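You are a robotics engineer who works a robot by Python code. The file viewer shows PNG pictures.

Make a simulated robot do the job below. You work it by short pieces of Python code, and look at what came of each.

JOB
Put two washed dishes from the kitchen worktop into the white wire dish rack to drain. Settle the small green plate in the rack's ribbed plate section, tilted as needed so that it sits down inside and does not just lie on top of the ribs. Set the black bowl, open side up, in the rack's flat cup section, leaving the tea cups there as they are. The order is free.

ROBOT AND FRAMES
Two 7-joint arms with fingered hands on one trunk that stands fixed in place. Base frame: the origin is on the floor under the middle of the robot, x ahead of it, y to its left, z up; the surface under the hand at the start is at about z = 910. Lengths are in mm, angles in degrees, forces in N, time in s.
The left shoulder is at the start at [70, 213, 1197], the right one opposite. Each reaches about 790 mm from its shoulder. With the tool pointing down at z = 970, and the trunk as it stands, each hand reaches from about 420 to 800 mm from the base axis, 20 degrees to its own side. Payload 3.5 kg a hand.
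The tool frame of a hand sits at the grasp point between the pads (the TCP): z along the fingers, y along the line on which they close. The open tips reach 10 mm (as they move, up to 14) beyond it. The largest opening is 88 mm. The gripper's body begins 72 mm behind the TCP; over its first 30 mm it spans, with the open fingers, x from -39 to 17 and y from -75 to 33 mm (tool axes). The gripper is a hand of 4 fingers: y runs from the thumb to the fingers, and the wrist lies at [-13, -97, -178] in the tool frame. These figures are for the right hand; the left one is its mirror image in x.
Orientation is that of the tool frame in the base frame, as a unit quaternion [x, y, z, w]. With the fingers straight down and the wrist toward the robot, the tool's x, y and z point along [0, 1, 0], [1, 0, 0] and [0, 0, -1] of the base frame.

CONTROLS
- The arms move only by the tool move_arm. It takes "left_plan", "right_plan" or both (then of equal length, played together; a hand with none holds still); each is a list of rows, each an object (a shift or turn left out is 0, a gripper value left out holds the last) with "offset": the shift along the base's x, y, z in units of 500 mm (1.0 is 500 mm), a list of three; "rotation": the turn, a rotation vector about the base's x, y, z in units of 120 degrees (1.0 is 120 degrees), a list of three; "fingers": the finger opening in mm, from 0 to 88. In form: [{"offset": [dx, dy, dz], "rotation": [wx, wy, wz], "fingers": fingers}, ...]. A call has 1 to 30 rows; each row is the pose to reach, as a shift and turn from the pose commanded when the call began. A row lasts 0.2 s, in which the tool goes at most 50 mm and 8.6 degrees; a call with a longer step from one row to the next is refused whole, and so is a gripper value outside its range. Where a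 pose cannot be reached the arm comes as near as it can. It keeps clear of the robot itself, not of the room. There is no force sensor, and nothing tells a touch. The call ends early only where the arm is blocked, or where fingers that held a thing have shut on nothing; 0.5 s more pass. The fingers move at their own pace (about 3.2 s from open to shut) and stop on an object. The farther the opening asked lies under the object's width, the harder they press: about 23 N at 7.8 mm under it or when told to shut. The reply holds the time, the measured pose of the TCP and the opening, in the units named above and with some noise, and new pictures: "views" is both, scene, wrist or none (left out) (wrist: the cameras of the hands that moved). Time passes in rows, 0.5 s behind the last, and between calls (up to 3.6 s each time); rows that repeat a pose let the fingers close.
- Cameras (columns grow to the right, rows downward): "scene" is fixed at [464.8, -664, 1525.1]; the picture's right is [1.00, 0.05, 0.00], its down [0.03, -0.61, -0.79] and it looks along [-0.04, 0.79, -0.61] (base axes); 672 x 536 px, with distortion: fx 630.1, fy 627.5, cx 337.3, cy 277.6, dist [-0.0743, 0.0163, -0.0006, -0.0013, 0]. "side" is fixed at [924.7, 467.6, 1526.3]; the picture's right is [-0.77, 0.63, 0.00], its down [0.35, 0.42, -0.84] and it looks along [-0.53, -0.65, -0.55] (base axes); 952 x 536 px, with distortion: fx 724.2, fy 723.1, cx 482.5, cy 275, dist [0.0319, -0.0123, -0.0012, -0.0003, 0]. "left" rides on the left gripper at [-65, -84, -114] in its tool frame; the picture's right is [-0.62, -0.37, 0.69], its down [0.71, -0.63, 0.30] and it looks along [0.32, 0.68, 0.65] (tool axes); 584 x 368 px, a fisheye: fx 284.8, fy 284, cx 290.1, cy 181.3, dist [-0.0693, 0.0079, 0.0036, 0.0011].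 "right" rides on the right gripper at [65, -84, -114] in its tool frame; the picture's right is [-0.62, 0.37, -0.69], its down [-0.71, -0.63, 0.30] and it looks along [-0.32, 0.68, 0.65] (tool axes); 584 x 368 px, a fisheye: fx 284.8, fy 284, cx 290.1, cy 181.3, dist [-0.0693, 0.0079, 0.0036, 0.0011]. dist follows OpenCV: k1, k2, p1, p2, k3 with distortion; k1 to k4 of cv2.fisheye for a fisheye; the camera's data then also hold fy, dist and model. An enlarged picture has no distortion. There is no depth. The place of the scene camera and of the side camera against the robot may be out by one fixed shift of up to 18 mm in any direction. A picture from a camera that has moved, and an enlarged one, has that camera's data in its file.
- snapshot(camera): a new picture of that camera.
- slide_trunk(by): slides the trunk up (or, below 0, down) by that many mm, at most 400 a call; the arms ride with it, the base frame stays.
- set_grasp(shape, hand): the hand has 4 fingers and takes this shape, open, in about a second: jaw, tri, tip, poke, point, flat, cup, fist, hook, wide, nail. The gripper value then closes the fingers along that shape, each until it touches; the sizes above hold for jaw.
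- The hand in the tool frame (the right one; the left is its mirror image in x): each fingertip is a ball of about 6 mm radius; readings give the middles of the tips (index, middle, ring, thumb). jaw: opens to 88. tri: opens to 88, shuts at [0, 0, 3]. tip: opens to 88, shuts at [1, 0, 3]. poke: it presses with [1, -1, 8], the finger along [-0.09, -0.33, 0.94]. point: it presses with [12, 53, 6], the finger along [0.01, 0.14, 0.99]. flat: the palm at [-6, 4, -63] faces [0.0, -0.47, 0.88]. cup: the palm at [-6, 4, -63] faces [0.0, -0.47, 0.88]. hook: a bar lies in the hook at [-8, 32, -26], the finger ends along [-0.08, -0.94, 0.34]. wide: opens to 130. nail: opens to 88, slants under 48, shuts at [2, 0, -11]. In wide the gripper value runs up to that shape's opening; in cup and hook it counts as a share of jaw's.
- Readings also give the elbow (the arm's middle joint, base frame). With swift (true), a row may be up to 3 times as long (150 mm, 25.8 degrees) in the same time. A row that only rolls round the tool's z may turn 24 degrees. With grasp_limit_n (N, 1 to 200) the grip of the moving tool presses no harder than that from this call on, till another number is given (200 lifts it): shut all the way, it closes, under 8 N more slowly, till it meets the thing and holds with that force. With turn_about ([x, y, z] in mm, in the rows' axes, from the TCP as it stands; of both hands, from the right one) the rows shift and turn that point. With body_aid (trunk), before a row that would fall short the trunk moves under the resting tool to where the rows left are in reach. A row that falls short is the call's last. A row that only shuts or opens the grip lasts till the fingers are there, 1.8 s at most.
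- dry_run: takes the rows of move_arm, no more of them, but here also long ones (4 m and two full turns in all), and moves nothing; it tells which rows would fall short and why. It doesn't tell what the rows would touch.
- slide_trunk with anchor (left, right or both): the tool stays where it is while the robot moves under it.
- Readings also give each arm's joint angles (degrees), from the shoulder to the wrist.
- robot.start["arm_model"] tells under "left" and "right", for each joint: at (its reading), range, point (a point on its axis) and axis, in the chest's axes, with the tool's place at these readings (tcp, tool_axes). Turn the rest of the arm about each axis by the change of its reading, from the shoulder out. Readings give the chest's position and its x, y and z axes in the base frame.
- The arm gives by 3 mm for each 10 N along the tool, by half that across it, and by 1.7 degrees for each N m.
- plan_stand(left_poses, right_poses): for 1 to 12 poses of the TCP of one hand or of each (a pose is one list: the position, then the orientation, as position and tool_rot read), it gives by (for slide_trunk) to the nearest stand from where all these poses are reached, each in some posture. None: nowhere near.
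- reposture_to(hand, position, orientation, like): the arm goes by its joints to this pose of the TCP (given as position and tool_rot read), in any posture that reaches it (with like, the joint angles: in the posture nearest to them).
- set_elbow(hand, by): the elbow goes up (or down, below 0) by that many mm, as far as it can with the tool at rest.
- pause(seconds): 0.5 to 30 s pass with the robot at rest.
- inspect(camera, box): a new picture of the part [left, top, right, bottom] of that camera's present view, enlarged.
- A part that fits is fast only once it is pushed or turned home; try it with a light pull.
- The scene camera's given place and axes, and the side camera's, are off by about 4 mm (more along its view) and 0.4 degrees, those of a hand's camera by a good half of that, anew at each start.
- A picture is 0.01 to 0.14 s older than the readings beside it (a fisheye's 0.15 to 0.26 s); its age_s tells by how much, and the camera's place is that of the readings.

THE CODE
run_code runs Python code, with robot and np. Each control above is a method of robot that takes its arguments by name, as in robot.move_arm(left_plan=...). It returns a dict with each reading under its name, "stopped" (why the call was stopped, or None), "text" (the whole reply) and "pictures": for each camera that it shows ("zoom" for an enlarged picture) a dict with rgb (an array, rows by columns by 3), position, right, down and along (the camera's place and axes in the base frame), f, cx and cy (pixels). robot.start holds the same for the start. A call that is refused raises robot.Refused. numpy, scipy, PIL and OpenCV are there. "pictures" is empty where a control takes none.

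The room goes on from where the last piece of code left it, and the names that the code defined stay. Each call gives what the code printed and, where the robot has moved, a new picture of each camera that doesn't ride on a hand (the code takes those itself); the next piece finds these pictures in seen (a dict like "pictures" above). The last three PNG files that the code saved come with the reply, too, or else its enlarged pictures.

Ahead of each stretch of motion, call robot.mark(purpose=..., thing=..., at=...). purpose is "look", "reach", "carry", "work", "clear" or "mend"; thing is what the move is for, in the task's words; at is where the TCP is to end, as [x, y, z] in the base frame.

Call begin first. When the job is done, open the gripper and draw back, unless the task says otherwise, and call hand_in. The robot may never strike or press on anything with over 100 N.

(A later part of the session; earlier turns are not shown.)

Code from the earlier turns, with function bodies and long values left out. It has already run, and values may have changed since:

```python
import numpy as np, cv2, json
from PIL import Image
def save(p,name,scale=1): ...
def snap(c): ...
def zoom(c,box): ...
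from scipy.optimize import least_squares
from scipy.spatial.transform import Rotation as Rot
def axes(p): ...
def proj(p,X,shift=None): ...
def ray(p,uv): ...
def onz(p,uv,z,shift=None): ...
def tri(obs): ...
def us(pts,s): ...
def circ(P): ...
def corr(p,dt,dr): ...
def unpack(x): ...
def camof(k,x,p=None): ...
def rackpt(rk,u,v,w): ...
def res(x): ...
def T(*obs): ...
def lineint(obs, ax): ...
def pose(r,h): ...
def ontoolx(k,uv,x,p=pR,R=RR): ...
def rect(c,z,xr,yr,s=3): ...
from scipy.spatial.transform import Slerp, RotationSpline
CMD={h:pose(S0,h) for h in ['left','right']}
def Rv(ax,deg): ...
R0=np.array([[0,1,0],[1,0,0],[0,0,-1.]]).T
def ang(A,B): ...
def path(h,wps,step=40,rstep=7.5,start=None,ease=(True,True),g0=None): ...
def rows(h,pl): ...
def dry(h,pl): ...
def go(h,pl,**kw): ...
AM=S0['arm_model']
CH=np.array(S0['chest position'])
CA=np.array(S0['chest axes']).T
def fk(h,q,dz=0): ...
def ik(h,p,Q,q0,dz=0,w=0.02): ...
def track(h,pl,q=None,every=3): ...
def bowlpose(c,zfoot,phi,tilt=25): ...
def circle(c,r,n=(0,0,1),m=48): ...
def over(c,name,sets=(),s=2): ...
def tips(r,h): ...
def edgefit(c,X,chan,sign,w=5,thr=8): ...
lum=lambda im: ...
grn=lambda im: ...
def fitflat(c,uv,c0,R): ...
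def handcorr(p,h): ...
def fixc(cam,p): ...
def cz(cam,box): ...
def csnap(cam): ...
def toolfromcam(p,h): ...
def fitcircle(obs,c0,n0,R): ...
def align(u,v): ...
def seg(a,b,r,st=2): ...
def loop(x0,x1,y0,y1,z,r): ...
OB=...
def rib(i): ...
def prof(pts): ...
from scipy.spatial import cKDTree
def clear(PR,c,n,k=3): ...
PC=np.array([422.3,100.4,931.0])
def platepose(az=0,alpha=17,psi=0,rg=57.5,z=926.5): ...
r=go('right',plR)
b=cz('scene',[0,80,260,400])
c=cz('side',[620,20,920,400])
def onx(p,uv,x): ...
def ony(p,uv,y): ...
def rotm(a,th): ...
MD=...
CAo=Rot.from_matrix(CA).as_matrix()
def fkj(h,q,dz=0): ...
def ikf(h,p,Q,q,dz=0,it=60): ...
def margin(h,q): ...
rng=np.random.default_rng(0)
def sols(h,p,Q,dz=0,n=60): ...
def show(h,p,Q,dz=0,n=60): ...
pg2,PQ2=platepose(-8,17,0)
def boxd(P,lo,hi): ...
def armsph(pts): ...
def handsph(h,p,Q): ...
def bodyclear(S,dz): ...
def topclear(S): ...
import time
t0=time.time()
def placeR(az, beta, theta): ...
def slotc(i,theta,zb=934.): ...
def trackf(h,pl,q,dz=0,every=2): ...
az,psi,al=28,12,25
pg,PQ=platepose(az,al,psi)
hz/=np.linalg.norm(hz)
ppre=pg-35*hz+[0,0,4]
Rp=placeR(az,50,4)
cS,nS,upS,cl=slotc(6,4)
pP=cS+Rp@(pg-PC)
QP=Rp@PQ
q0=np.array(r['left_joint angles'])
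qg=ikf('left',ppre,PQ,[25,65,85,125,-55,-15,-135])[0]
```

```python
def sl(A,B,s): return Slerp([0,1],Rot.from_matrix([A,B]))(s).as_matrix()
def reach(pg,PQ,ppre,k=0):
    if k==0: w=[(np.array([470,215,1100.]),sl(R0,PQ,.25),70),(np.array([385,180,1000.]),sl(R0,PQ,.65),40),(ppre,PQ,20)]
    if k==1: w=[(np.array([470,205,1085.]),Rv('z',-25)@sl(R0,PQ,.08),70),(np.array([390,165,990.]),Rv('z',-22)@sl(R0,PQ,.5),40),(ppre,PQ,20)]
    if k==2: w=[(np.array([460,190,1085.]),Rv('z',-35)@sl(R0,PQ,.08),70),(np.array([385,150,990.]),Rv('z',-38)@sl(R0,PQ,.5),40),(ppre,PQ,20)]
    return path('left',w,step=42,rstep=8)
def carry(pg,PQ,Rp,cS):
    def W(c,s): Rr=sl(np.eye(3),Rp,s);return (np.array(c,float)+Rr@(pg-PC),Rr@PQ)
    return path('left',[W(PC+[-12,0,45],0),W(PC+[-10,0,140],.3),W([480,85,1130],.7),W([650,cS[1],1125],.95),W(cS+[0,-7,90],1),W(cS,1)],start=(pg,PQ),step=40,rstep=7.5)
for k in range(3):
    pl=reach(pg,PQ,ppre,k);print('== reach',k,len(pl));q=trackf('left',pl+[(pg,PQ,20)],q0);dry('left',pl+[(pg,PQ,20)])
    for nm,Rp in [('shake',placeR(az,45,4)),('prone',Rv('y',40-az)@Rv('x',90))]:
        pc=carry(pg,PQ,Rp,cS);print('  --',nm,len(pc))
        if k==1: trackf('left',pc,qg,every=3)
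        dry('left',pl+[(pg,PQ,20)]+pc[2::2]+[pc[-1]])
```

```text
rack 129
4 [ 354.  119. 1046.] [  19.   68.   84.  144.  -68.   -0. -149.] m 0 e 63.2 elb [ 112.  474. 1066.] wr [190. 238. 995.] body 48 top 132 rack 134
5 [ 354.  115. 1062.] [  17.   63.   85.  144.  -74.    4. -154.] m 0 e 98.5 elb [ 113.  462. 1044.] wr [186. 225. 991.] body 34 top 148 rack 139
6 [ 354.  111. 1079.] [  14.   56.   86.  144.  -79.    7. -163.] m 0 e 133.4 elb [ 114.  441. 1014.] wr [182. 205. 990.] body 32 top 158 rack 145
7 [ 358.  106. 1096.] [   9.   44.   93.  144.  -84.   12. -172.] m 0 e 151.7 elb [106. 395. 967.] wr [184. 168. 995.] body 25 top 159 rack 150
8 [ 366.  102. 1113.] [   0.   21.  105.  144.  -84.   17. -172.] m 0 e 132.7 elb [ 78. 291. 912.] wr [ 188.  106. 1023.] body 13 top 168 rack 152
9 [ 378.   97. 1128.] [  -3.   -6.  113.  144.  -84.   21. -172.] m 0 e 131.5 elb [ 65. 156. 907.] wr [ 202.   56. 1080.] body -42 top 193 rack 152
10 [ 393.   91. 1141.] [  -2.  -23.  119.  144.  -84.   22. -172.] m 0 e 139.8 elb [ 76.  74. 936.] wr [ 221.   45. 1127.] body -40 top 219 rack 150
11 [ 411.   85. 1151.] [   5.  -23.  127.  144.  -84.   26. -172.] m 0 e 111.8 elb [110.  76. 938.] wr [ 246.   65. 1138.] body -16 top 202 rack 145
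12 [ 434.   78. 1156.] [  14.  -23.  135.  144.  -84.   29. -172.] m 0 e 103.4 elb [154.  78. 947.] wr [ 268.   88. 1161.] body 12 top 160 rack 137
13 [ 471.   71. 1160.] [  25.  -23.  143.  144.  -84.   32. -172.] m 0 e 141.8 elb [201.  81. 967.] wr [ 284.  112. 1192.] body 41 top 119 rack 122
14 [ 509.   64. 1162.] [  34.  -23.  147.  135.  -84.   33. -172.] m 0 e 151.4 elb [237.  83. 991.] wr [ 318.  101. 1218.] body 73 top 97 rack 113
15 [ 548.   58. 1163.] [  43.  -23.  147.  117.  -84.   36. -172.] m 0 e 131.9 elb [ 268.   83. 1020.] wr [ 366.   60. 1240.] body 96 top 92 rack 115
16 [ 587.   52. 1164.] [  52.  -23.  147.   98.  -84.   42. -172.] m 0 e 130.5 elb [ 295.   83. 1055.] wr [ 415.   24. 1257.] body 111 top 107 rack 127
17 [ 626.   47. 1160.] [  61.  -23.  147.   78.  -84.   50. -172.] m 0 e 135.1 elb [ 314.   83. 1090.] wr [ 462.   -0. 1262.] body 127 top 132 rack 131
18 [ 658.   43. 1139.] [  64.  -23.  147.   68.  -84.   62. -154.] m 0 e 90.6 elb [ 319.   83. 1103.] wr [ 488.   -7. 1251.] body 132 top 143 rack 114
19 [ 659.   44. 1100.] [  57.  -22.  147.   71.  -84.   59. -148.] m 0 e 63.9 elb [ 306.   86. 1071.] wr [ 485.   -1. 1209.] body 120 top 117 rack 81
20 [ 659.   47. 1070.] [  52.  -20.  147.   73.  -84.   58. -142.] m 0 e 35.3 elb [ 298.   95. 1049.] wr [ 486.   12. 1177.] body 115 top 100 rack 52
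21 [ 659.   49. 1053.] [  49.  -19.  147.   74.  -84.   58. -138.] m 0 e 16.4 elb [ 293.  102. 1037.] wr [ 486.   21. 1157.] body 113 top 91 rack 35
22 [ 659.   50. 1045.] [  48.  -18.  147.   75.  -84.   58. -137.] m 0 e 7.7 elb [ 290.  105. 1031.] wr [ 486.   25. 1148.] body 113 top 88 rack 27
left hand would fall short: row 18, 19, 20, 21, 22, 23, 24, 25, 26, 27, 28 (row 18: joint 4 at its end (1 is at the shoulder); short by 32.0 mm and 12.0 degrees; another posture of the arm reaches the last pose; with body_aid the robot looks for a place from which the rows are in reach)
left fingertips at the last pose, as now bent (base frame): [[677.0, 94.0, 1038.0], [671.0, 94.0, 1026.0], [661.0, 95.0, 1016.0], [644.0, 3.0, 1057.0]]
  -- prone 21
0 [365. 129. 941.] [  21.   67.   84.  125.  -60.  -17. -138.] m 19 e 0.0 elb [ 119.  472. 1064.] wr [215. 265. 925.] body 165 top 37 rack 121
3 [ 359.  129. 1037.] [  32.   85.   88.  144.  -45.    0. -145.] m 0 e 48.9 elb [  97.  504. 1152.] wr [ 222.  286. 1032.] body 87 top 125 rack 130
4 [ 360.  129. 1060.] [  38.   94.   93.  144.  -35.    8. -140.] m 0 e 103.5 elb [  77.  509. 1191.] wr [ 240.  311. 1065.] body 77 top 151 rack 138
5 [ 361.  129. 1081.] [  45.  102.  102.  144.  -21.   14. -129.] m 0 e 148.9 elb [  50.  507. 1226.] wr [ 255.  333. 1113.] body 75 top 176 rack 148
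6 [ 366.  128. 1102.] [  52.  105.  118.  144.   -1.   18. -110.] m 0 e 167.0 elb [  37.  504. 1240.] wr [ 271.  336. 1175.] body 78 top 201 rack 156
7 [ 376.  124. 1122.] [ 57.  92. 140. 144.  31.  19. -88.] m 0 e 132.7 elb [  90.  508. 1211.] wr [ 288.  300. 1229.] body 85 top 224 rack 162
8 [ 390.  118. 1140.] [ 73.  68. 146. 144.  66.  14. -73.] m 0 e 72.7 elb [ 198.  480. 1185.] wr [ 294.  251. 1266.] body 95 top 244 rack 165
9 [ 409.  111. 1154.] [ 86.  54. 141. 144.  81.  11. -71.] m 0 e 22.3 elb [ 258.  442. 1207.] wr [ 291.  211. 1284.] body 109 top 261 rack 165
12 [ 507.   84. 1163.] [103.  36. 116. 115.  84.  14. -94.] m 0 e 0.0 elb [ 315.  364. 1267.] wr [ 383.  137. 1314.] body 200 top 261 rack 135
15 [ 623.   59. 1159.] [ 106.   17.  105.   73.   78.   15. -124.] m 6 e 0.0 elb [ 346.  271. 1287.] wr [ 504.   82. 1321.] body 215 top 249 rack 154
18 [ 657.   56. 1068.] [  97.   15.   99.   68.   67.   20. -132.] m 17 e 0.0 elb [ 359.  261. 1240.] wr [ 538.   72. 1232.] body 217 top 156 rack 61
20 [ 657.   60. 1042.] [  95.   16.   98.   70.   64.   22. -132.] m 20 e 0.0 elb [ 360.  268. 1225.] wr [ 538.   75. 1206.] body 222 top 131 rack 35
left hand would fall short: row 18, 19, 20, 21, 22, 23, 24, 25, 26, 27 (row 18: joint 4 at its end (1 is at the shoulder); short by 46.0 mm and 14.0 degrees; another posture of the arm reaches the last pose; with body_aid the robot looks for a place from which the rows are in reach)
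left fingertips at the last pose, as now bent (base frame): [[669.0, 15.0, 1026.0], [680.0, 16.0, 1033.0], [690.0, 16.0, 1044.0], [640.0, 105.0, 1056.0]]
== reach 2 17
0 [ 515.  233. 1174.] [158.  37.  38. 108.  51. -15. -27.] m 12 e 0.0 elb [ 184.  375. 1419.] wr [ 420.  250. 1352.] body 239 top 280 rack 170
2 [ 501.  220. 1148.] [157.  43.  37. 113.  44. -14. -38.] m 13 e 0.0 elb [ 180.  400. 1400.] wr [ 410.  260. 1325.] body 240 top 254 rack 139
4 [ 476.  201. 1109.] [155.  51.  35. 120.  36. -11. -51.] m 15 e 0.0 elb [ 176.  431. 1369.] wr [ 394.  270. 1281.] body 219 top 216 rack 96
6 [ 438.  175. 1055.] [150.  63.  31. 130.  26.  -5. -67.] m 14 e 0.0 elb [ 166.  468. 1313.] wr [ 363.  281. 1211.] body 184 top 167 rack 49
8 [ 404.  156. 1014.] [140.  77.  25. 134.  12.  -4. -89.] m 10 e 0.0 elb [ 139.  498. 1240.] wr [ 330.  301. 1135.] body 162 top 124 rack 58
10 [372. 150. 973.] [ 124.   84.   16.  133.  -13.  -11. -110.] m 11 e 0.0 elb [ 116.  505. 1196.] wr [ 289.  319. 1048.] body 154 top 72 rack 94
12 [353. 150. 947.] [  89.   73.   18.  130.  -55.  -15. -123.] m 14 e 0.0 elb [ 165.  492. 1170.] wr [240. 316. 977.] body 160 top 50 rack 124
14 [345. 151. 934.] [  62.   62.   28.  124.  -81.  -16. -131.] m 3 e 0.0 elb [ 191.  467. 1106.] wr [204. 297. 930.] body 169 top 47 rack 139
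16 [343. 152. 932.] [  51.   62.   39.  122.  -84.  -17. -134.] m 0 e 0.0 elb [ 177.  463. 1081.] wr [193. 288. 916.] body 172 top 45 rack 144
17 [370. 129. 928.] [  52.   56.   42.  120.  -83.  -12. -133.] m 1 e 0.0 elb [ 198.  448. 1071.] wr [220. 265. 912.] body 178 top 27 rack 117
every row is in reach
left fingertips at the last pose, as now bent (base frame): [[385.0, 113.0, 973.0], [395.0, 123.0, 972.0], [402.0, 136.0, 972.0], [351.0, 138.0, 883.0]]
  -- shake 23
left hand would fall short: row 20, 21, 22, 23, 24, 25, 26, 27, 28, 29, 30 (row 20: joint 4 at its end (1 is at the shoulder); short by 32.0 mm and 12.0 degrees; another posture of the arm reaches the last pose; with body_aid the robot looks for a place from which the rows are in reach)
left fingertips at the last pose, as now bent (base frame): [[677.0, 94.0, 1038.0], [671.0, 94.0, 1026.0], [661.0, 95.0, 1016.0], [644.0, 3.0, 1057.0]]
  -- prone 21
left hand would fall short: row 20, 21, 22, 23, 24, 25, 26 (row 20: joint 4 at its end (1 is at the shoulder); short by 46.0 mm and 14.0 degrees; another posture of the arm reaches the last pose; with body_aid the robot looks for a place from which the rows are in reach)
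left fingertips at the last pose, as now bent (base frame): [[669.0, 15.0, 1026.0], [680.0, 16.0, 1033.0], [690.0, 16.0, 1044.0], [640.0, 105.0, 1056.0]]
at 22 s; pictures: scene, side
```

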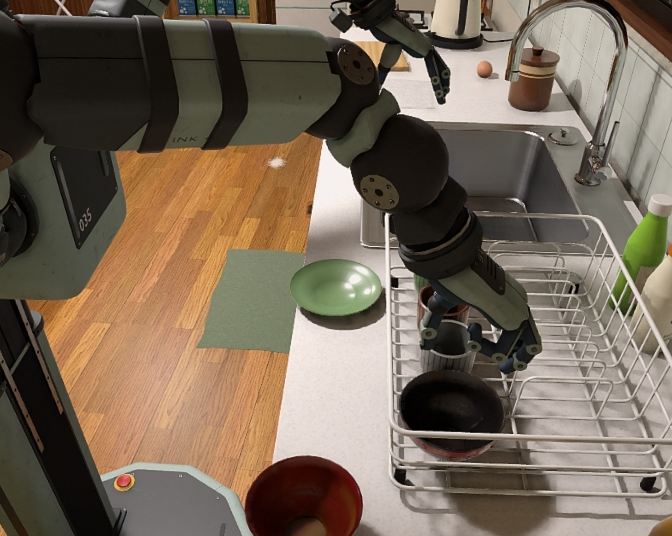

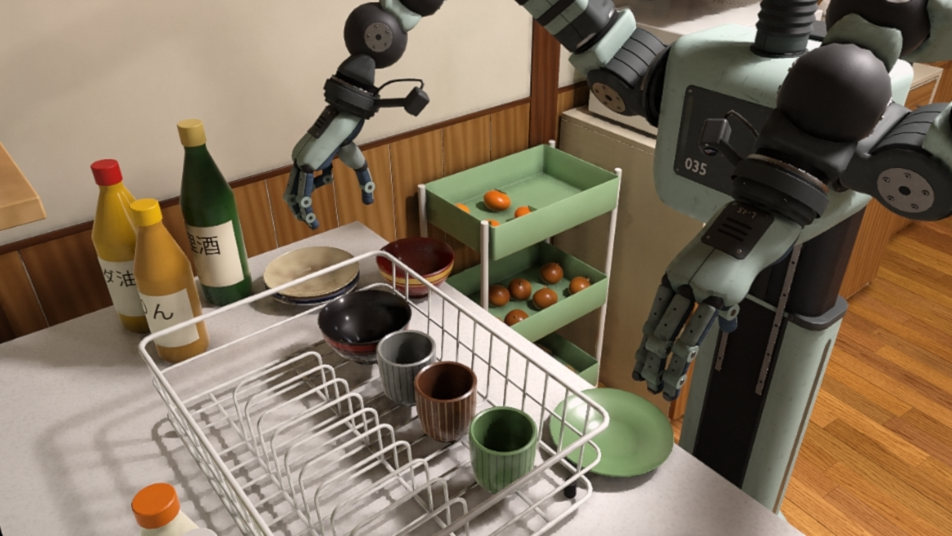

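```python
PLATE=prof([(0,-14.8),(31.5,-14.8),(54,-4.5),(69.7,0),(69.7,-2.2),(54,-8.5),(38,-16),(37,-21.2),(0,-21.2)])
PT=cKDTree(PLATE)
OBall=np.vstack([OB[k][::3] for k in OB]);OT=cKDTree(OBall[:,:3])
def plateclear(c,n):
    V=OBall[:,:3]-c;m=(V**2).sum(1)<130**2
    if not m.any(): return 60.
    V=V[m];h=V@n;rr=np.sqrt(np.maximum((V**2).sum(1)-h*h,0));return (PT.query(np.c_[rr,h])[0]-OBall[m,3]).min()
def platelow(c,n): 
    s=np.sqrt(max(1-n[2]**2,0));return c[2]+(-PLATE[:,0]*s+PLATE[:,1]*n[2]).min()
from scipy.sparse import lil_matrix
def optim(qs,fixA,endpose,ct=None,nt=None,need=None,mg=14,wj=1.0):
    N=len(qs);rgl=MD['left']['rg']
    def f(x):
        Qs=np.vstack([fixA,x.reshape(N,7)]);F=[fkj('left',q) for q in Qs];out=[]
        for i in range(1,N+1):
            p,Q,pts,_=F[i];q=Qs[i];o=[wj*(q-Qs[i-1])/12,(p-F[i-1][0])/30,np.degrees(Rot.from_matrix(Q@F[i-1][1].T).as_rotvec())/6]
            if i<N: o+=[(F[i+1][0]-2*p+F[i-1][0])/15,(Qs[i+1]-2*q+Qs[i-1])/8]
            else: o+=[(p-endpose[0])*3,np.r_[np.degrees(Rot.from_matrix(Q@endpose[1].T).as_rotvec())*8,np.zeros(4)]]
            o+=[np.maximum(0,mg-np.minimum(q-rgl[:,0],rgl[:,1]-q))/2,[max(0,q[1]-76)/2]]
            H=handsph('left',p,Q);d=(OT.query(H[:,:3])[0]-H[:,3]).min()-3
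            o+=[[max(0,35-d)/4,max(0,25-topclear(H))/4]]
            if ct is not None:
                c=p+Q@ct;n=Q@nt;o+=[[max(0,need[i-1]-plateclear(c,n))/2,max(0,910+need[i-1]-platelow(c,n))/2]]
            out.append(np.concatenate(o))
        return np.concatenate(out)
    m=len(f(qs.ravel()))//N;S=lil_matrix((m*N,7*N))
    for i in range(N): S[i*m:(i+1)*m,max(0,i-1)*7:min(N,i+2)*7]=1
    s=least_squares(f,qs.ravel(),jac_sparsity=S,max_nfev=45);return s.x.reshape(N,7),s.cost
ct=PQ.T@(PC-pg);nt=PQ.T@np.array([0,0,1.])
Rp=Rv('y',42-az)@Rv('x',90);cH=np.array([702,35,1095.]);endp=(cH+Rp@(pg-PC),Rp@PQ)
qa=ikf('left',pg+[-8,8,28],PQ,[35,68,70,130,-60,-10,-135])[0];print(qa)
def W(c,Rr): return (np.array(c,float)+Rr@(pg-PC),Rr@PQ)
ws=[W([412,135,1000],Rv('x',15)@Rv('z',-15)),W([415,150,1080],Rv('x',45)@Rv('z',-35)),W([470,130,1130],Rv('x',70)@Rv('z',-35)),W([600,70,1130],Rv('x',85)@Rv('z',-20)),endp]
pc=path('left',ws,start=(pg+[-8,8,28],PQ),step=45,rstep=10,ease=(False,False));q=qa;qs=[]
for p,Q,g in pc: q=ikf('left',p,Q,q)[0];qs.append(q)
t0=time.time();qs,cost=optim(np.array(qs),qa,endp,ct,nt,[14,18]+[25]*(len(qs)-3)+[10],mg=10);print(cost,time.time()-t0)
for q in qs:
    p,Q,pts,_=fkj('left',q);print(q.round(0),'c',(p+Q@ct).round(0),'n',Q@nt,'z',Q[:,2],'clr',round(plateclear(p+Q@ct,Q@nt)),'elb',pts[3].round(0))
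```

```text
[  33.23   68.99   69.92  128.34  -64.61  -16.   -137.63]
34.11416108212116 7.858114004135132
[  38.   73.   73.  131.  -53.  -18. -137.] c [406.  80. 982.] n [-0.03 -0.04  1.  ] z [ 0.6  -0.68 -0.42] clr 21 elb [ 133.  486. 1104.]
[  44.   75.   76.  133.  -41.  -19. -135.] c [ 399.   54. 1004.] n [-0.08 -0.07  0.99] z [ 0.52 -0.74 -0.43] clr 27 elb [ 136.  491. 1120.]
[  51.   76.   81.  134.  -30.  -19. -132.] c [ 398.   33. 1027.] n [-0.13 -0.12  0.98] z [ 0.44 -0.77 -0.46] clr 25 elb [ 142.  493. 1133.]
[  59.   76.   86.  134.  -19.  -16. -127.] c [ 414.   19. 1050.] n [-0.18 -0.19  0.96] z [ 0.41 -0.76 -0.5 ] clr 25 elb [ 155.  491. 1144.]
[  67.   73.   91.  132.   -9.  -13. -122.] c [ 439.   10. 1071.] n [-0.23 -0.28  0.93] z [ 0.41 -0.72 -0.56] clr 26 elb [ 174.  487. 1154.]
[  74.   69.   95.  128.    1.  -11. -118.] c [ 469.    4. 1089.] n [-0.26 -0.38  0.89] z [ 0.43 -0.66 -0.62] clr 25 elb [ 198.  478. 1165.]
[  82.   64.   98.  123.   12.   -9. -115.] c [ 503.    0. 1099.] n [-0.27 -0.48  0.83] z [ 0.46 -0.57 -0.68] clr 25 elb [ 225.  464. 1180.]
[  88.   57.   99.  116.   23.   -7. -114.] c [ 538.   -1. 1105.] n [-0.26 -0.6   0.76] z [ 0.48 -0.46 -0.74] clr 25 elb [ 253.  445. 1198.]
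[  95.   50.   99.  109.   33.   -6. -114.] c [ 571.    0. 1106.] n [-0.24 -0.71  0.67] z [ 0.5  -0.34 -0.79] clr 36 elb [ 280.  421. 1220.]
[ 100.   42.   97.  101.   42.   -5. -115.] c [ 603.    3. 1105.] n [-0.21 -0.8   0.56] z [ 0.52 -0.2  -0.83] clr 40 elb [ 303.  390. 1243.]
[ 105.   34.   95.   91.   50.   -4. -117.] c [ 632.    8. 1103.] n [-0.17 -0.89  0.43] z [ 0.53 -0.05 -0.85] clr 35 elb [ 321.  355. 1267.]
[ 109.   26.   92.   81.   56.   -3. -119.] c [ 658.   15. 1101.] n [-0.12 -0.95  0.3 ] z [ 0.53  0.11 -0.84] clr 25 elb [ 333.  315. 1289.]
[ 112.   17.   88.   70.   61.   -2. -122.] c [ 682.   24. 1099.] n [-0.07 -0.99  0.15] z [ 0.53  0.26 -0.81] clr 25 elb [ 340.  270. 1305.]
[ 114.    7.   83.   58.   65.   -0. -125.] c [ 702.   35. 1095.] n [-0. -1.  0.] z [ 0.52  0.41 -0.75] clr 17 elb [ 343.  221. 1313.]
at 22 s; pictures: none, as the robot has not moved
```

```python
qs_carry=qs.copy()
pg,PQ=platepose(az,al,psi,rg=55.5,z=930.7);ppre=pg-28*hz+[0,0,1]
def reach2():
    w=[(np.array([455,195,1085.]),Rv('z',-32)@sl(R0,PQ,.08),50),(np.array([378,158,995.]),Rv('z',-30)@sl(R0,PQ,.52),22),(np.array([350,148,950.]),Rv('z',-10)@sl(R0,PQ,.86),15),(ppre,PQ,15)]
    return path('left',w,step=40,rstep=7.5)
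pl=reach2();print(len(pl),pg,ppre)
q=trackf('left',pl,q0,every=2)
for p,Q,g in pl:
    Tp=p+np.array([[0,-g/2-6.5,3],[7,g/2+6,3],[-7,g/2+6,3],[0,-g/2-12,-17]])@Q.T;V=Tp-PC
    print(round(g),p.round(0),'plate',(PT.query(np.c_[np.hypot(V[:,0],V[:,1]),V[:,2]])[0].min()-7).round(0),'top',round(topclear(np.c_[Tp,np.full(4,7.5)])),'rack',round(OT.query(Tp)[0].min()-10))
pcar=[(*fkj('left',q)[:2],None) for q in qs_carry]
full=pl[1::2]+[pl[-1],(pg,PQ,15),(pg+[-8,0,28],PQ,None)]+pcar+[(endp[0]-[0,0,45],endp[1],None),(endp[0]-[0,0,92],endp[1],None)]
print(len(full));dry('left',full);dry('left',pl+[(pg,PQ,15)]);
```

```text
17 [371.58 127.96 931.73] [350.52 146.4  932.73]
0 [ 515.  233. 1174.] [158.  37.  38. 108.  51. -15. -27.] m 12 e 0.0 elb [ 184.  375. 1419.] wr [ 419.  250. 1352.] body 239 top 279 rack 170
2 [ 499.  222. 1148.] [158.  43.  37. 113.  45. -13. -37.] m 12 e 0.0 elb [ 179.  400. 1400.] wr [ 408.  260. 1325.] body 239 top 254 rack 140
4 [ 473.  206. 1110.] [156.  51.  35. 121.  38. -10. -49.] m 14 e 0.0 elb [ 172.  432. 1370.] wr [ 389.  271. 1283.] body 216 top 217 rack 99
6 [ 432.  183. 1058.] [153.  65.  30. 133.  29.  -1. -64.] m 11 e 0.0 elb [ 155.  473. 1310.] wr [ 349.  282. 1214.] body 176 top 169 rack 54
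8 [ 399.  167. 1021.] [148.  84.  23. 139.  20.   2. -85.] m 5 e 0.0 elb [ 113.  505. 1218.] wr [ 309.  302. 1144.] body 150 top 131 rack 63
10 [371. 155. 985.] [ 142.  103.   13.  139.    9.   -3. -110.] m 5 e 0.0 elb [  53.  501. 1131.] wr [ 269.  312. 1065.] body 134 top 87 rack 93
12 [353. 150. 960.] [ 138.  120.    2.  137.   -0.  -11. -131.] m 7 e 0.0 elb [  -7.  469. 1071.] wr [226. 304. 996.] body 135 top 64 rack 121
14 [350. 147. 940.] [ 140.  132.   -8.  130.   -5.  -22. -144.] m 14 e 0.0 elb [ -38.  429. 1027.] wr [206. 289. 938.] body 160 top 50 rack 133
16 [351. 146. 933.] [ 141.  136.  -11.  126.   -7.  -27. -148.] m 11 e 0.0 elb [ -45.  414. 1013.] wr [200. 282. 917.] body 172 top 43 rack 136
86 [ 515.  233. 1174.] plate 243.0 top 253 rack 143
82 [ 509.  229. 1163.] plate 233.0 top 243 rack 131
75 [ 499.  222. 1148.] plate 217.0 top 227 rack 112
68 [ 488.  215. 1131.] plate 199.0 top 209 rack 93
60 [ 473.  206. 1110.] plate 175.0 top 188 rack 70
49 [ 453.  194. 1083.] plate 145.0 top 159 rack 47
42 [ 432.  183. 1058.] plate 116.0 top 132 rack 39
36 [ 415.  175. 1039.] plate 93.0 top 111 rack 49
31 [ 399.  167. 1021.] plate 74.0 top 92 rack 66
25 [ 384.  161. 1004.] plate 56.0 top 74 rack 86
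21 [371. 155. 985.] plate 38.0 top 55 rack 103
19 [360. 152. 972.] plate 28.0 top 43 rack 114
17 [353. 150. 960.] plate 21.0 top 34 rack 123
15 [350. 148. 949.] plate 15.0 top 25 rack 129
15 [350. 147. 940.] plate 13.0 top 18 rack 130
15 [350. 147. 935.] plate 9.0 top 14 rack 130
15 [351. 146. 933.] plate 7.0 top 13 rack 130
27
left hand would fall short: row 15, 16, 17, 18, 19, 20, 21, 22, 23, 24, 25, 26, 27 (row 15: joint 1 at its end (1 is at the shoulder); short by 18.0 mm and 3.0 degrees; another posture of the arm reaches the last pose; with body_aid the robot looks for a place from which the rows are in reach)
left fingertips at the last pose, as now bent (base frame): [[669.0, -6.0, 1026.0], [681.0, -6.0, 1034.0], [691.0, -6.0, 1044.0], [642.0, 84.0, 1058.0]]
every row is in reach
left fingertips at the last pose, as now bent (base frame): [[387.0, 113.0, 977.0], [397.0, 123.0, 976.0], [404.0, 135.0, 976.0], [353.0, 137.0, 887.0]]
at 22 s; pictures: scene, side
```

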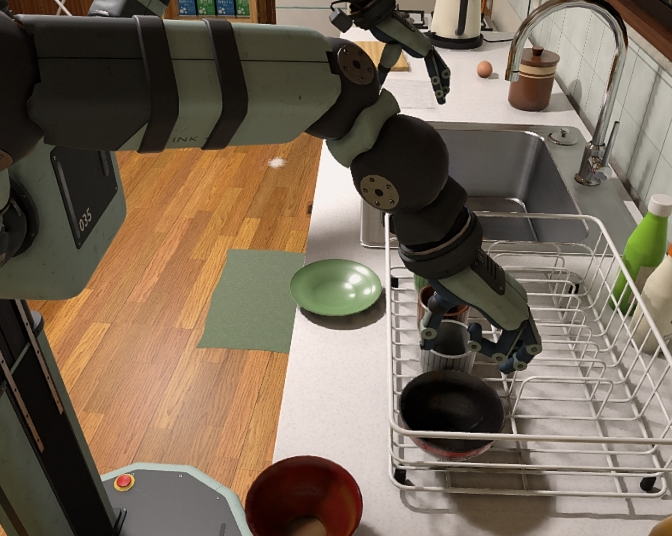

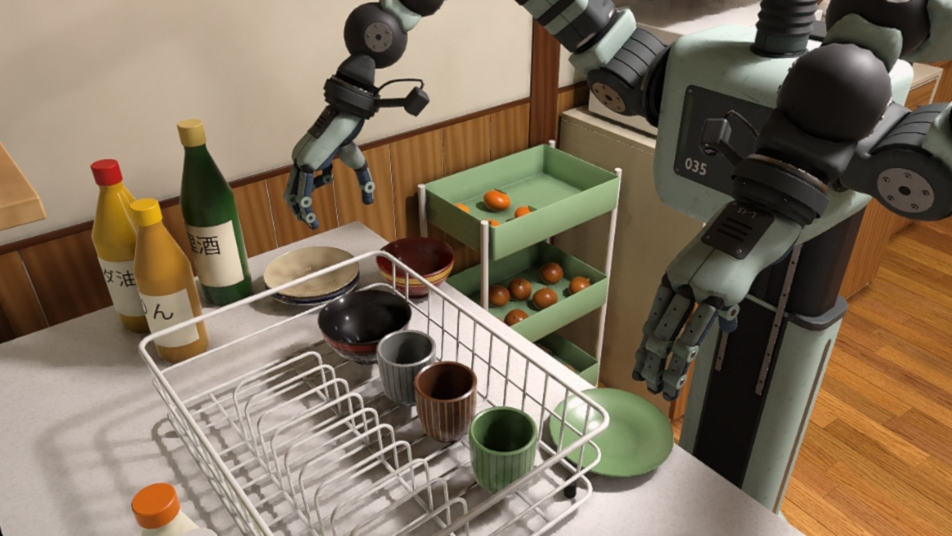

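```python
def reach3(y1,y2,y3,a1,a2,a3):
    w=[(np.array([455,y1,1085.]),Rv('z',-a1)@sl(R0,PQ,.08),50),(np.array([392,y2,995.]),Rv('z',-a2)@sl(R0,PQ,.48),22),(np.array([350,y3,950.]),Rv('z',-a3)@sl(R0,PQ,.86),15),(ppre,PQ,15)]
    return path('left',w,step=42,rstep=8)
def tipcheck(pl):
    o=[]
    for p,Q,g in pl:
        Tp=p+np.array([[0,-g/2-6.5,3],[7,g/2+6,3],[-7,g/2+6,3],[0,-g/2-12,-17]])@Q.T;V=Tp-PC;H=handsph('left',p,Q)
        o.append((round(PT.query(np.c_[np.hypot(V[:,0],V[:,1]),V[:,2]])[0].min()-7),round(topclear(np.c_[Tp,np.full(4,7.5)])),round(min(OT.query(Tp)[0].min()-10,(OT.query(H[:,:3])[0]-H[:,3]).min()-3))))
    return o
for prm in [(185,150,148,35,38,12),(170,135,146,35,38,14),(160,120,144,30,32,12),(170,135,146,40,48,18)]:
    pl=reach3(*prm);print('=====',prm,len(pl));q=q0;J2=[]
    for p,Q,g in pl: q=ikf('left',p,Q,q)[0];J2.append(round(q[1]))
    print(J2,q.round(0));print(tipcheck(pl))
    full=pl[2:]+[(pg,PQ,15),(pg+[-8,0,28],PQ,None)]+pcar[1::2]+[(endp[0]-[0,0,92],endp[1],None)]
    print(robot.dry_run(left_plan=rows('left',full))['text'][:260])
```

```text
===== (185, 150, 148, 35, 38, 12) 17
[37, 39, 43, 46, 50, 55, 62, 69, 76, 81, 86, 83, 75, 67, 61, 60, 60] [  52.   60.   39.  122.  -84.  -16. -134.]
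[(243, 253, 143), (233, 243, 130), (216, 228, 111), (197, 209, 90), (173, 187, 68), (142, 159, 44), (113, 132, 34), (89, 109, 43), (67, 88, 54), (47, 67, 69), (30, 50, 89), (23, 39, 107), (19, 33, 121), (15, 25, 129), (12, 18, 130), (9, 14, 130), (7, 13, 130)]
every row is in reach
left fingertips at the last pose, as now bent (base frame): [[669.0, -6.0, 1026.0], [681.0, -6.0, 1034.0], [691.0, -6.0, 1044.0], [642.0, 84.0, 1058.0]]
===== (170, 135, 146, 35, 38, 14) 17
[36, 39, 42, 45, 49, 53, 59, 66, 72, 78, 82, 81, 75, 67, 62, 60, 60] [  52.   60.   39.  122.  -84.  -16. -134.]
[(243, 253, 143), (232, 243, 128), (214, 227, 108), (194, 209, 88), (170, 187, 66), (139, 158, 41), (111, 131, 34), (88, 108, 43), (67, 87, 55), (47, 66, 69), (29, 49, 90), (19, 38, 108), (17, 31, 123), (14, 23, 129), (11, 17, 130), (8, 14, 130), (7, 13, 130)]
every row is in reach
left fingertips at the last pose, as now bent (base frame): [[669.0, -6.0, 1026.0], [681.0, -6.0, 1034.0], [691.0, -6.0, 1044.0], [642.0, 84.0, 1058.0]]
===== (160, 120, 144, 30, 32, 12) 16
[36, 38, 41, 45, 48, 53, 60, 67, 74, 78, 80, 75, 68, 62, 60, 60] [  52.   60.   39.  122.  -84.  -16. -134.]
[(241, 252, 141), (227, 240, 124), (205, 221, 100), (180, 198, 76), (151, 171, 51), (120, 141, 33), (97, 116, 37), (77, 94, 50), (57, 74, 63), (35, 54, 82), (20, 41, 102), (15, 33, 120), (14, 24, 128), (12, 17, 130), (8, 14, 130), (7, 13, 130)]
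every row is in reach
left fingertips at the last pose, as now bent (base frame): [[669.0, -6.0, 1026.0], [681.0, -6.0, 1034.0], [691.0, -6.0, 1044.0], [642.0, 84.0, 1058.0]]
===== (170, 135, 146, 40, 48, 18) 19
[36, 38, 41, 44, 48, 51, 55, 60, 65, 69, 73, 78, 80, 79, 73, 66, 62, 60, 60] [  52.   60.   39.  122.  -84.  -16. -134.]
[(243, 254, 143), (234, 245, 131), (219, 231, 113), (201, 216, 95), (182, 197, 76), (158, 176, 56), (132, 151, 38), (108, 129, 36), (88, 108, 45), (69, 89, 52), (49, 69, 64), (31, 51, 82), (21, 40, 102), (17, 33, 117), (16, 28, 126), (14, 20, 129), (10, 16, 130), (8, 14, 130), (7, 13, 130)]
every row is in reach
left fingertips at the last pose, as now bent (base frame): [[669.0, -6.0, 1026.0], [681.0, -6.0, 1034.0], [691.0, -6.0, 1044.0], [642.0, 84.0, 1058.0]]
at 22 s; pictures: scene, side
```

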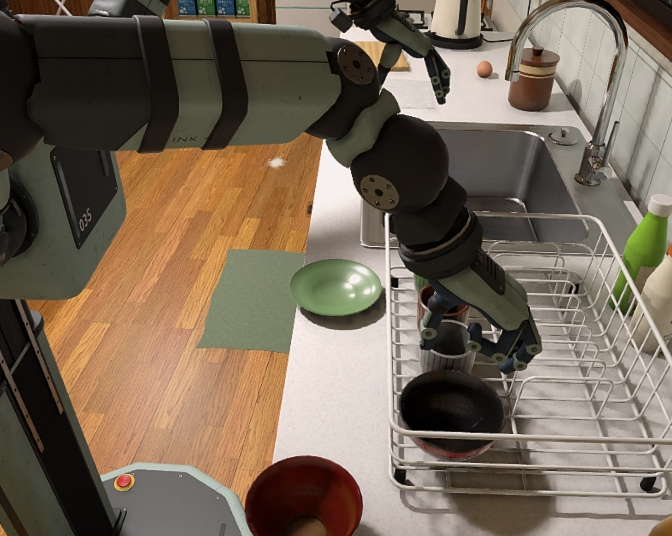

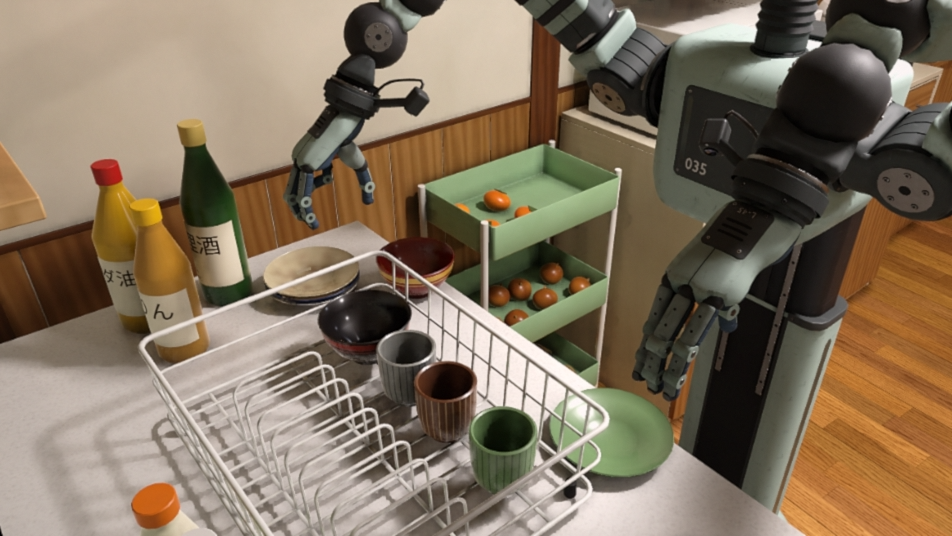

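```python
ppre=pg-34*hz+[0,0,1.5]
w=[(np.array([450,155,1090.]),Rv('z',-30)@sl(R0,PQ,.08),50),(np.array([392,112,1002.]),Rv('z',-34)@sl(R0,PQ,.47),24),(np.array([346,140,954.]),Rv('z',-14)@sl(R0,PQ,.85),16),(ppre,PQ,16)]
pl=path('left',w,step=40,rstep=7);q=q0;J2=[]
for p,Q,g in pl: q=ikf('left',p,Q,q)[0];J2.append(round(q[1]))
print(len(pl),J2);print(tipcheck(pl))
full=pl[1:]+[(pg,PQ,15),(pg+[-8,0,28],PQ,None)]+pcar[1::2]+[(endp[0]-[0,0,92],endp[1],None)]
t=robot.dry_run(left_plan=rows('left',full))['text'];print(t[:260])
if t.startswith('every row'):
    robot.mark(purpose='reach',thing='small green plate',at=pg.round(0).tolist())
    rr=robot.set_grasp(shape='tri',hand='left');print(rr['left_position'],rr['left_fingertips'])
    r=go('left',pl)
    def platepts(c,n): return np.vstack([circle(c,69.7,n),circle(np.array(c)-21.2*np.array(n),37,n,24)])
    sets=[platepts(PC,(0,0,1)),tips(r,'left'),seg((365.6,-50,910),(365.6,250,910),0,10)[:,:3]]
    a=csnap('left');over(a,'a.png',sets)
    b=cz('scene',[220,210,400,350]);over(b,'b.png',sets,1.5)
    c=cz('side',[570,340,830,500]);over(c,'c.png',sets,1.3)
```

```text
18 [36, 38, 41, 43, 46, 50, 55, 60, 66, 71, 76, 79, 78, 73, 67, 62, 61, 61]
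[(242, 253, 142), (230, 243, 127), (211, 227, 106), (191, 209, 86), (168, 188, 67), (142, 162, 46), (119, 139, 39), (101, 119, 43), (84, 100, 54), (66, 82, 63), (46, 63, 79), (29, 50, 98), (20, 42, 115), (18, 35, 128), (16, 26, 132), (14, 20, 134), (12, 18, 135), (11, 17, 135)]
every row is in reach
left fingertips at the last pose, as now bent (base frame): [[669.0, -6.0, 1026.0], [681.0, -6.0, 1034.0], [691.0, -6.0, 1044.0], [642.0, 84.0, 1058.0]]
[516.4, 234.4, 1178.4] [[-7.7, 48.6, 1.8], [6.5, 50.1, 3.3], [21.5, -5.8, -42.9], [-0.3, -49.5, 0.7]]
stopped None | pos [346.5 150.  932.4] err [ 0.5 -0.4 -0.8] [-0.1 -0.1 -0.2] gap 18.3 
 tips [[-6.7, 13.4, 2.4], [7.1, 14.3, 3.0], [21.5, -6.1, -47.2], [0.2, -14.2, 2.3]] 
 joints [50.8, 61.8, 39.4, 123.0, -83.2, -17.7, -134.0] elbow [177.3, 462.2, 1081.2] chest [2.5, 0.8, 1198.5]
at 27 s; pictures: scene, side, a.png, b.png, c.png
```

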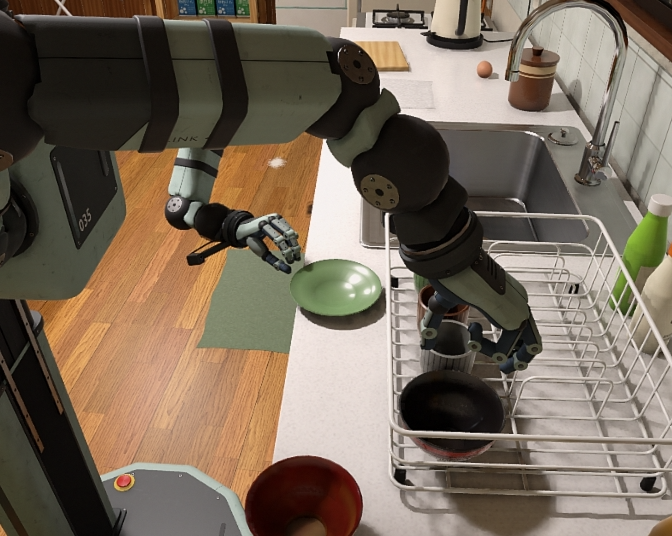

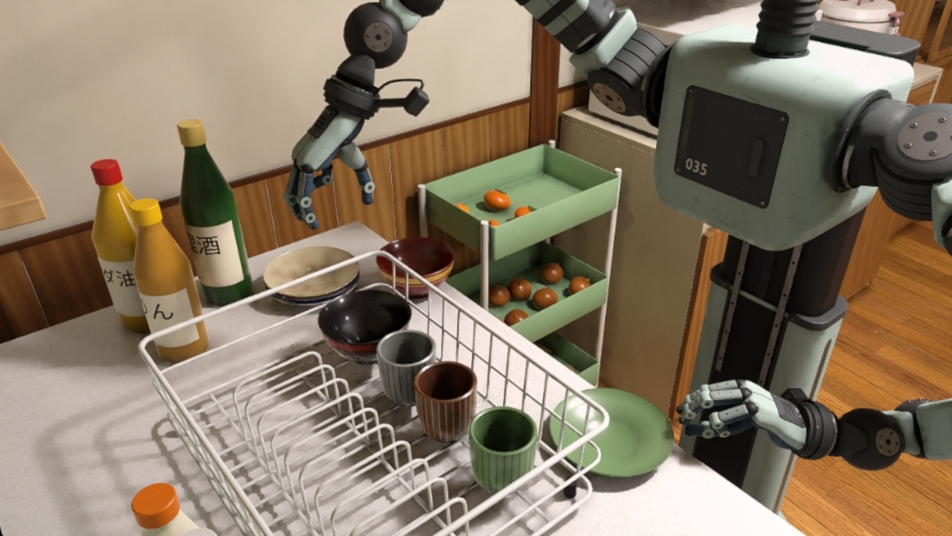

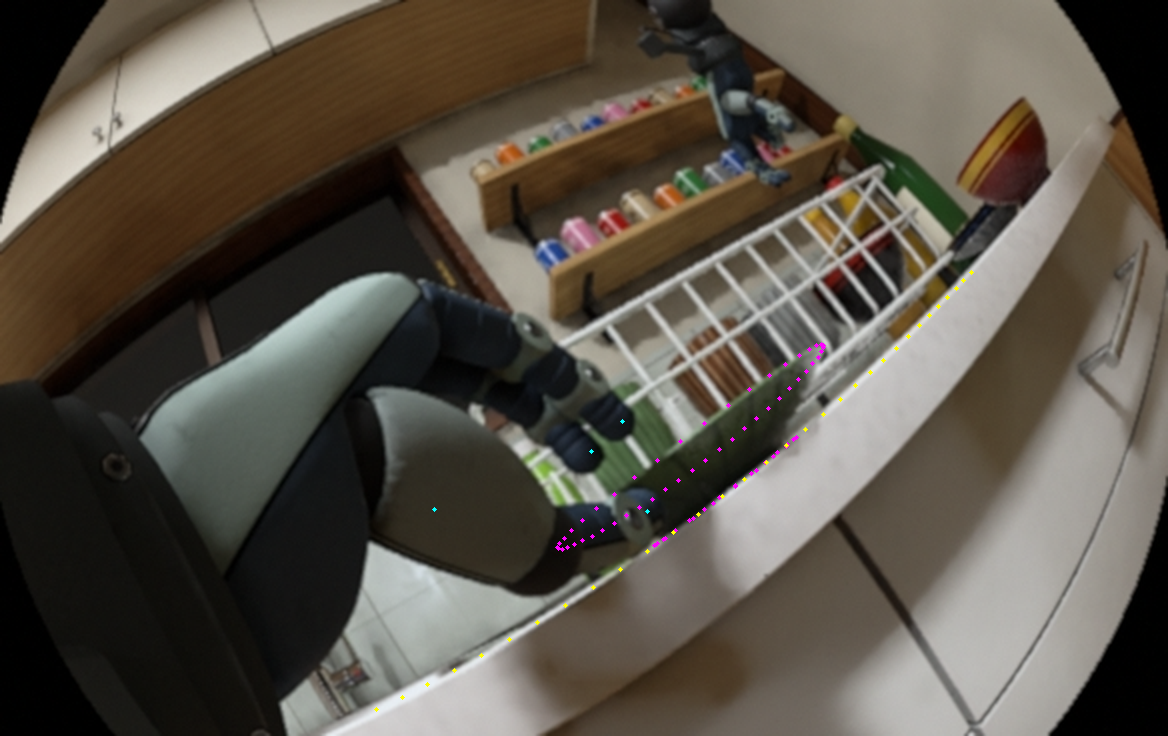

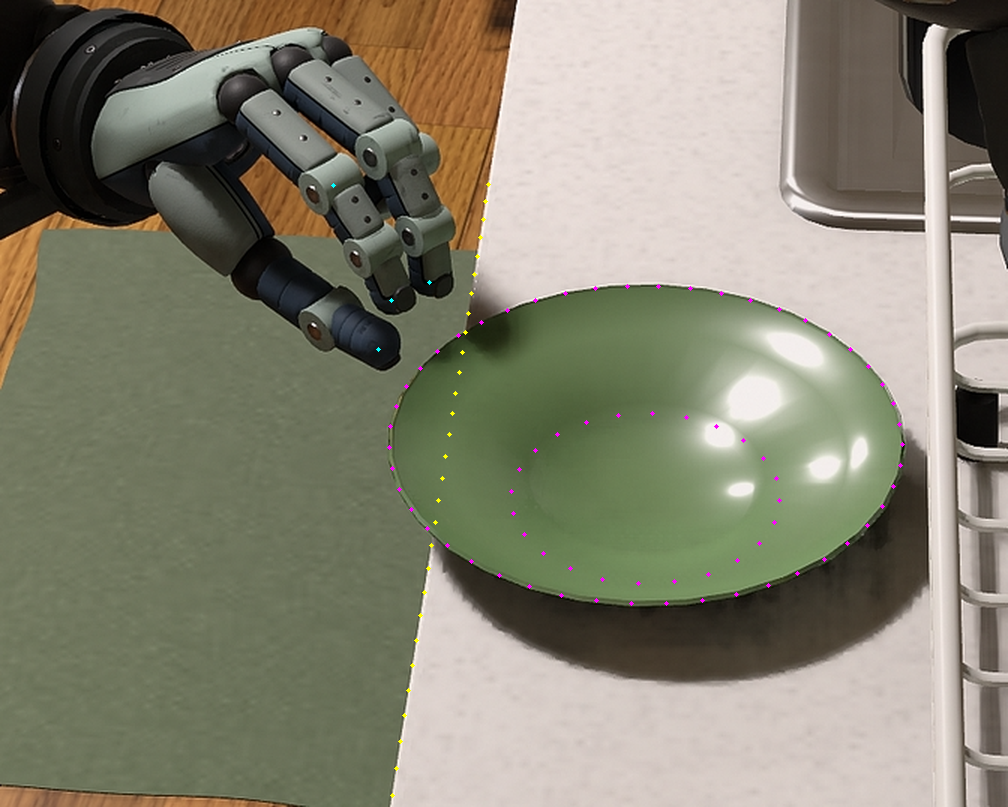

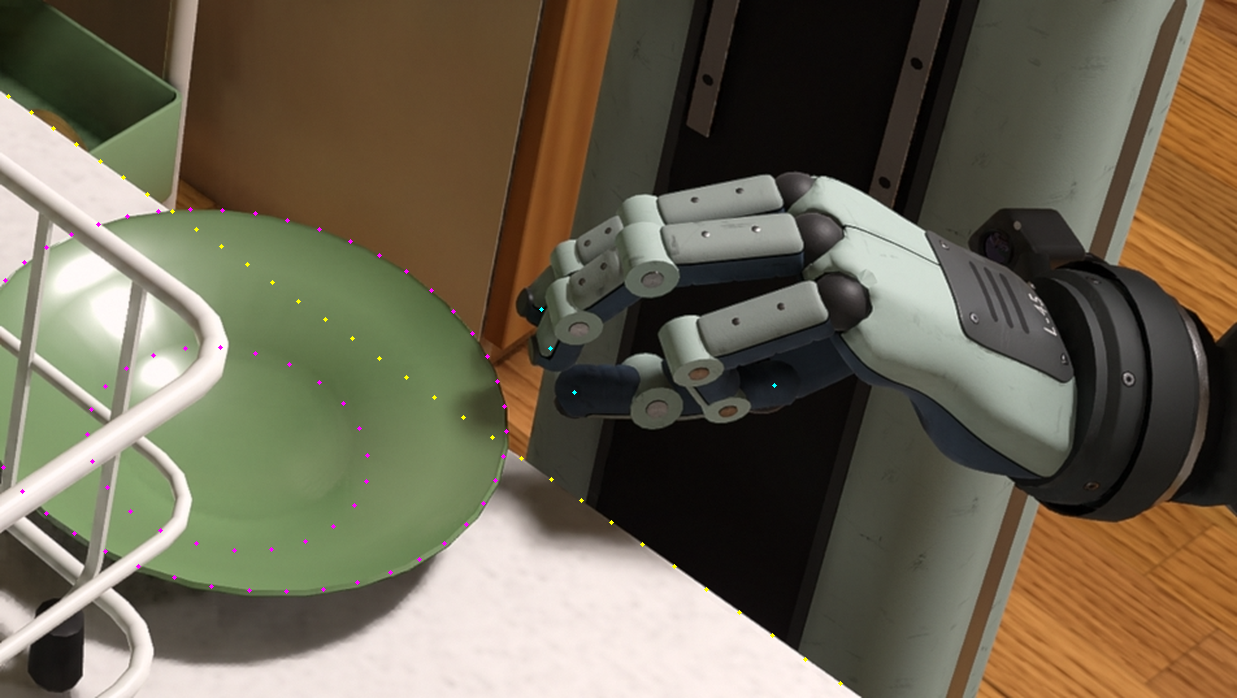

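```python
a2=cz('left',[270,160,430,310]);print(a2['position'],tips(r,'left'))
def planeview(c,o,ex,ey,xr,yr,s=8,gain=1):
    xs=np.arange(xr[0],xr[1],1/s);ys=np.arange(yr[1],yr[0],-1/s);X,Y=np.meshgrid(xs,ys)
    uv=proj(c,np.array(o)+np.outer(X.ravel(),ex)+np.outer(Y.ravel(),ey)).astype(np.float32)
    src=(255*(np.asarray(c['rgb'])/255.)**(1/gain)).astype(np.uint8)
    im=cv2.remap(src,uv[:,0].reshape(X.shape),uv[:,1].reshape(X.shape),cv2.INTER_CUBIC)
    for y in range(int(np.ceil(yr[0]/10))*10,yr[1],10):
        v=int((yr[1]-y)*s);cv2.putText(im,str(y),(2,v+4),0,.4,(255,0,0),1)
        for x in range(int(np.ceil(xr[0]/10))*10,xr[1],10): cv2.circle(im,(int((x-xr[0])*s),v),1,(255,0,0),-1)
    for x in range(int(np.ceil(xr[0]/10))*10,xr[1],10): cv2.putText(im,str(x),(int((x-xr[0])*s)-10,12),0,.4,(255,0,0),1)
    return im
d=PC-a2['position'];d[2]=0;d/=np.linalg.norm(d);ex=np.array([d[1],-d[0],0])
th=tips(r,'left')[3]
i1=planeview(a2,[PC[0],PC[1],0],ex,[0,0,1],(-80,80),(895,960),8,1.6)
i2=planeview(a2,[th[0],th[1],0],ex,[0,0,1],(-60,100),(895,965),8,1.6)
Image.fromarray(np.vstack([i1,i2])).save('a.png')
```

```text
[198.89 186.63 910.82] [[348.89 140.72 944.16]
 [358.31 150.84 943.52]
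 [325.5  196.3  944.36]
 [342.94 151.58 918.55]]
at 27 s; pictures: a.png
```

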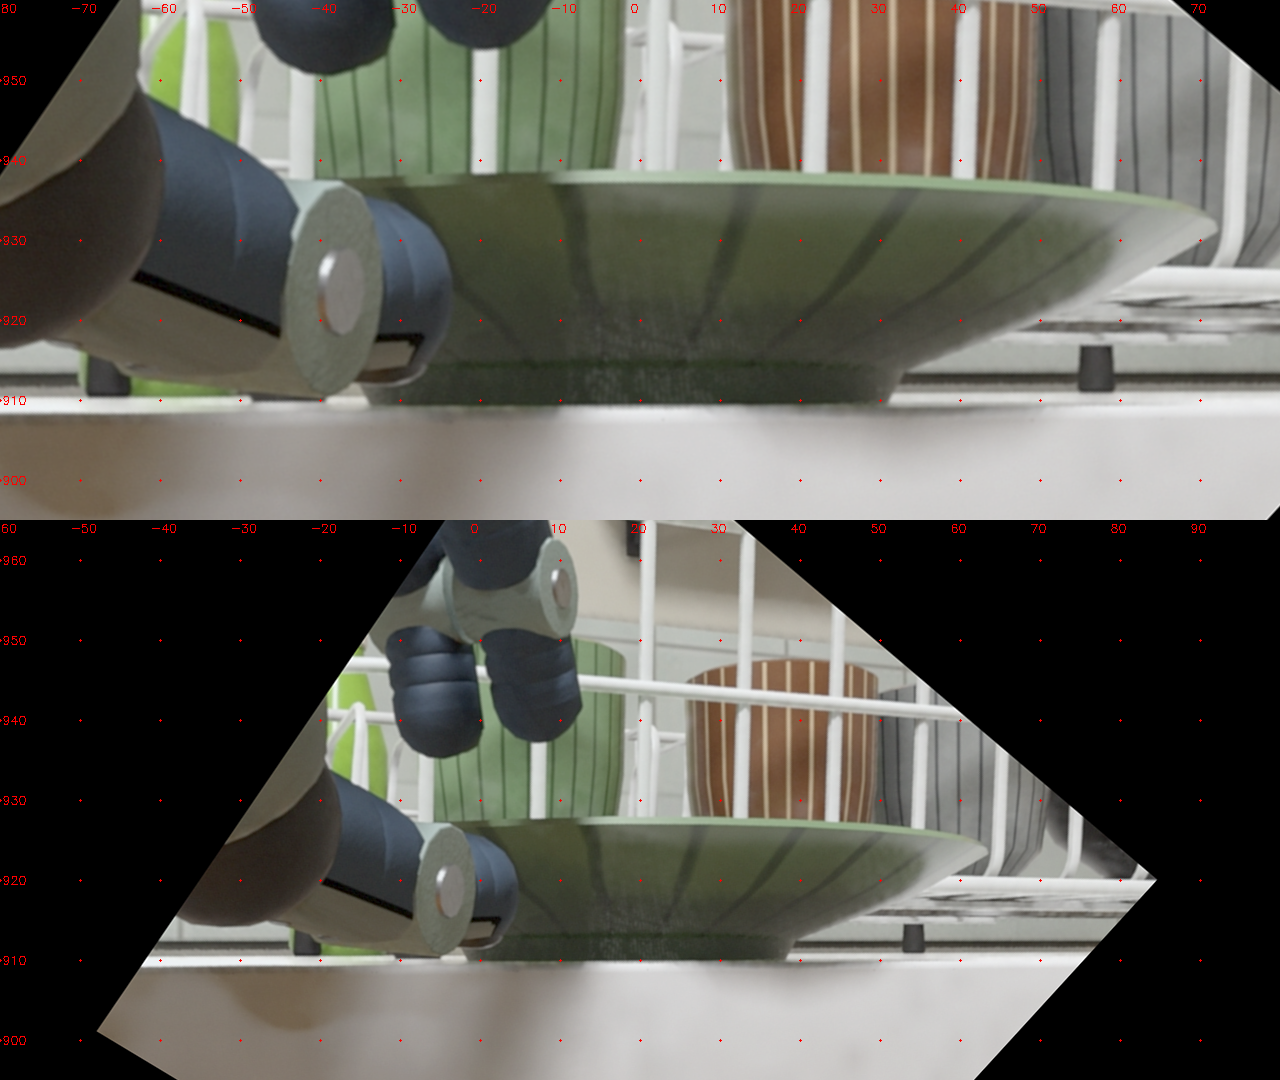

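```python
PLATE=prof([(0,-14.8),(31.5,-14.8),(54,-5.5),(68.5,0.5),(69.7,0),(69.7,-1.2),(58,-7),(49,-11.5),(33,-17),(31,-21),(0,-21)]);PT=cKDTree(PLATE)
tt=np.array([PC[0]-62.8*np.cos(np.radians(28)),PC[1]+62.8*np.sin(np.radians(28)),918.8]);dlt=tt-th;print(dlt)
p0=CMD['left'][0];pg=p0+dlt
robot.mark(purpose='reach',thing='small green plate',at=pg.round(0).tolist())
pl=[(p0+dlt*s+[0,0,0.8*np.sin(np.pi*s)],PQ,None) for s in [.12,.35,.6,.8,.93,1]]
r=go('left',pl)
a2=cz('left',[250,140,450,320]);th=tips(r,'left')[3];print(th)
d=PC-a2['position'];d[2]=0;d/=np.linalg.norm(d);ex=np.array([d[1],-d[0],0])
Image.fromarray(planeview(a2,[th[0],th[1],0],ex,[0,0,1],(-60,100),(895,965),8,1.6)).save('a.png')
b=cz('scene',[250,220,400,340]);over(b,'b.png',[circle(PC,69.7),tips(r,'left')],1.5)
```

```text
[ 23.91 -21.7    0.25]
stopped None | pos [369.2 128.1 935.8] err [-0.7 -0.6  2.3] [-0.1 -0.1 -0.2] gap 18.3 
 tips [[-6.7, 13.4, 2.4], [7.1, 14.3, 3.0], [21.5, -6.1, -47.2], [0.2, -14.2, 2.3]] 
 joints [44.5, 61.8, 54.1, 123.1, -73.9, -14.1, -135.5] elbow [168.5, 464.2, 1069.6] chest [3.7, 0.2, 1196.8]
[365.64 129.68 921.95]
at 29 s; pictures: scene, side, a.png, b.png
```

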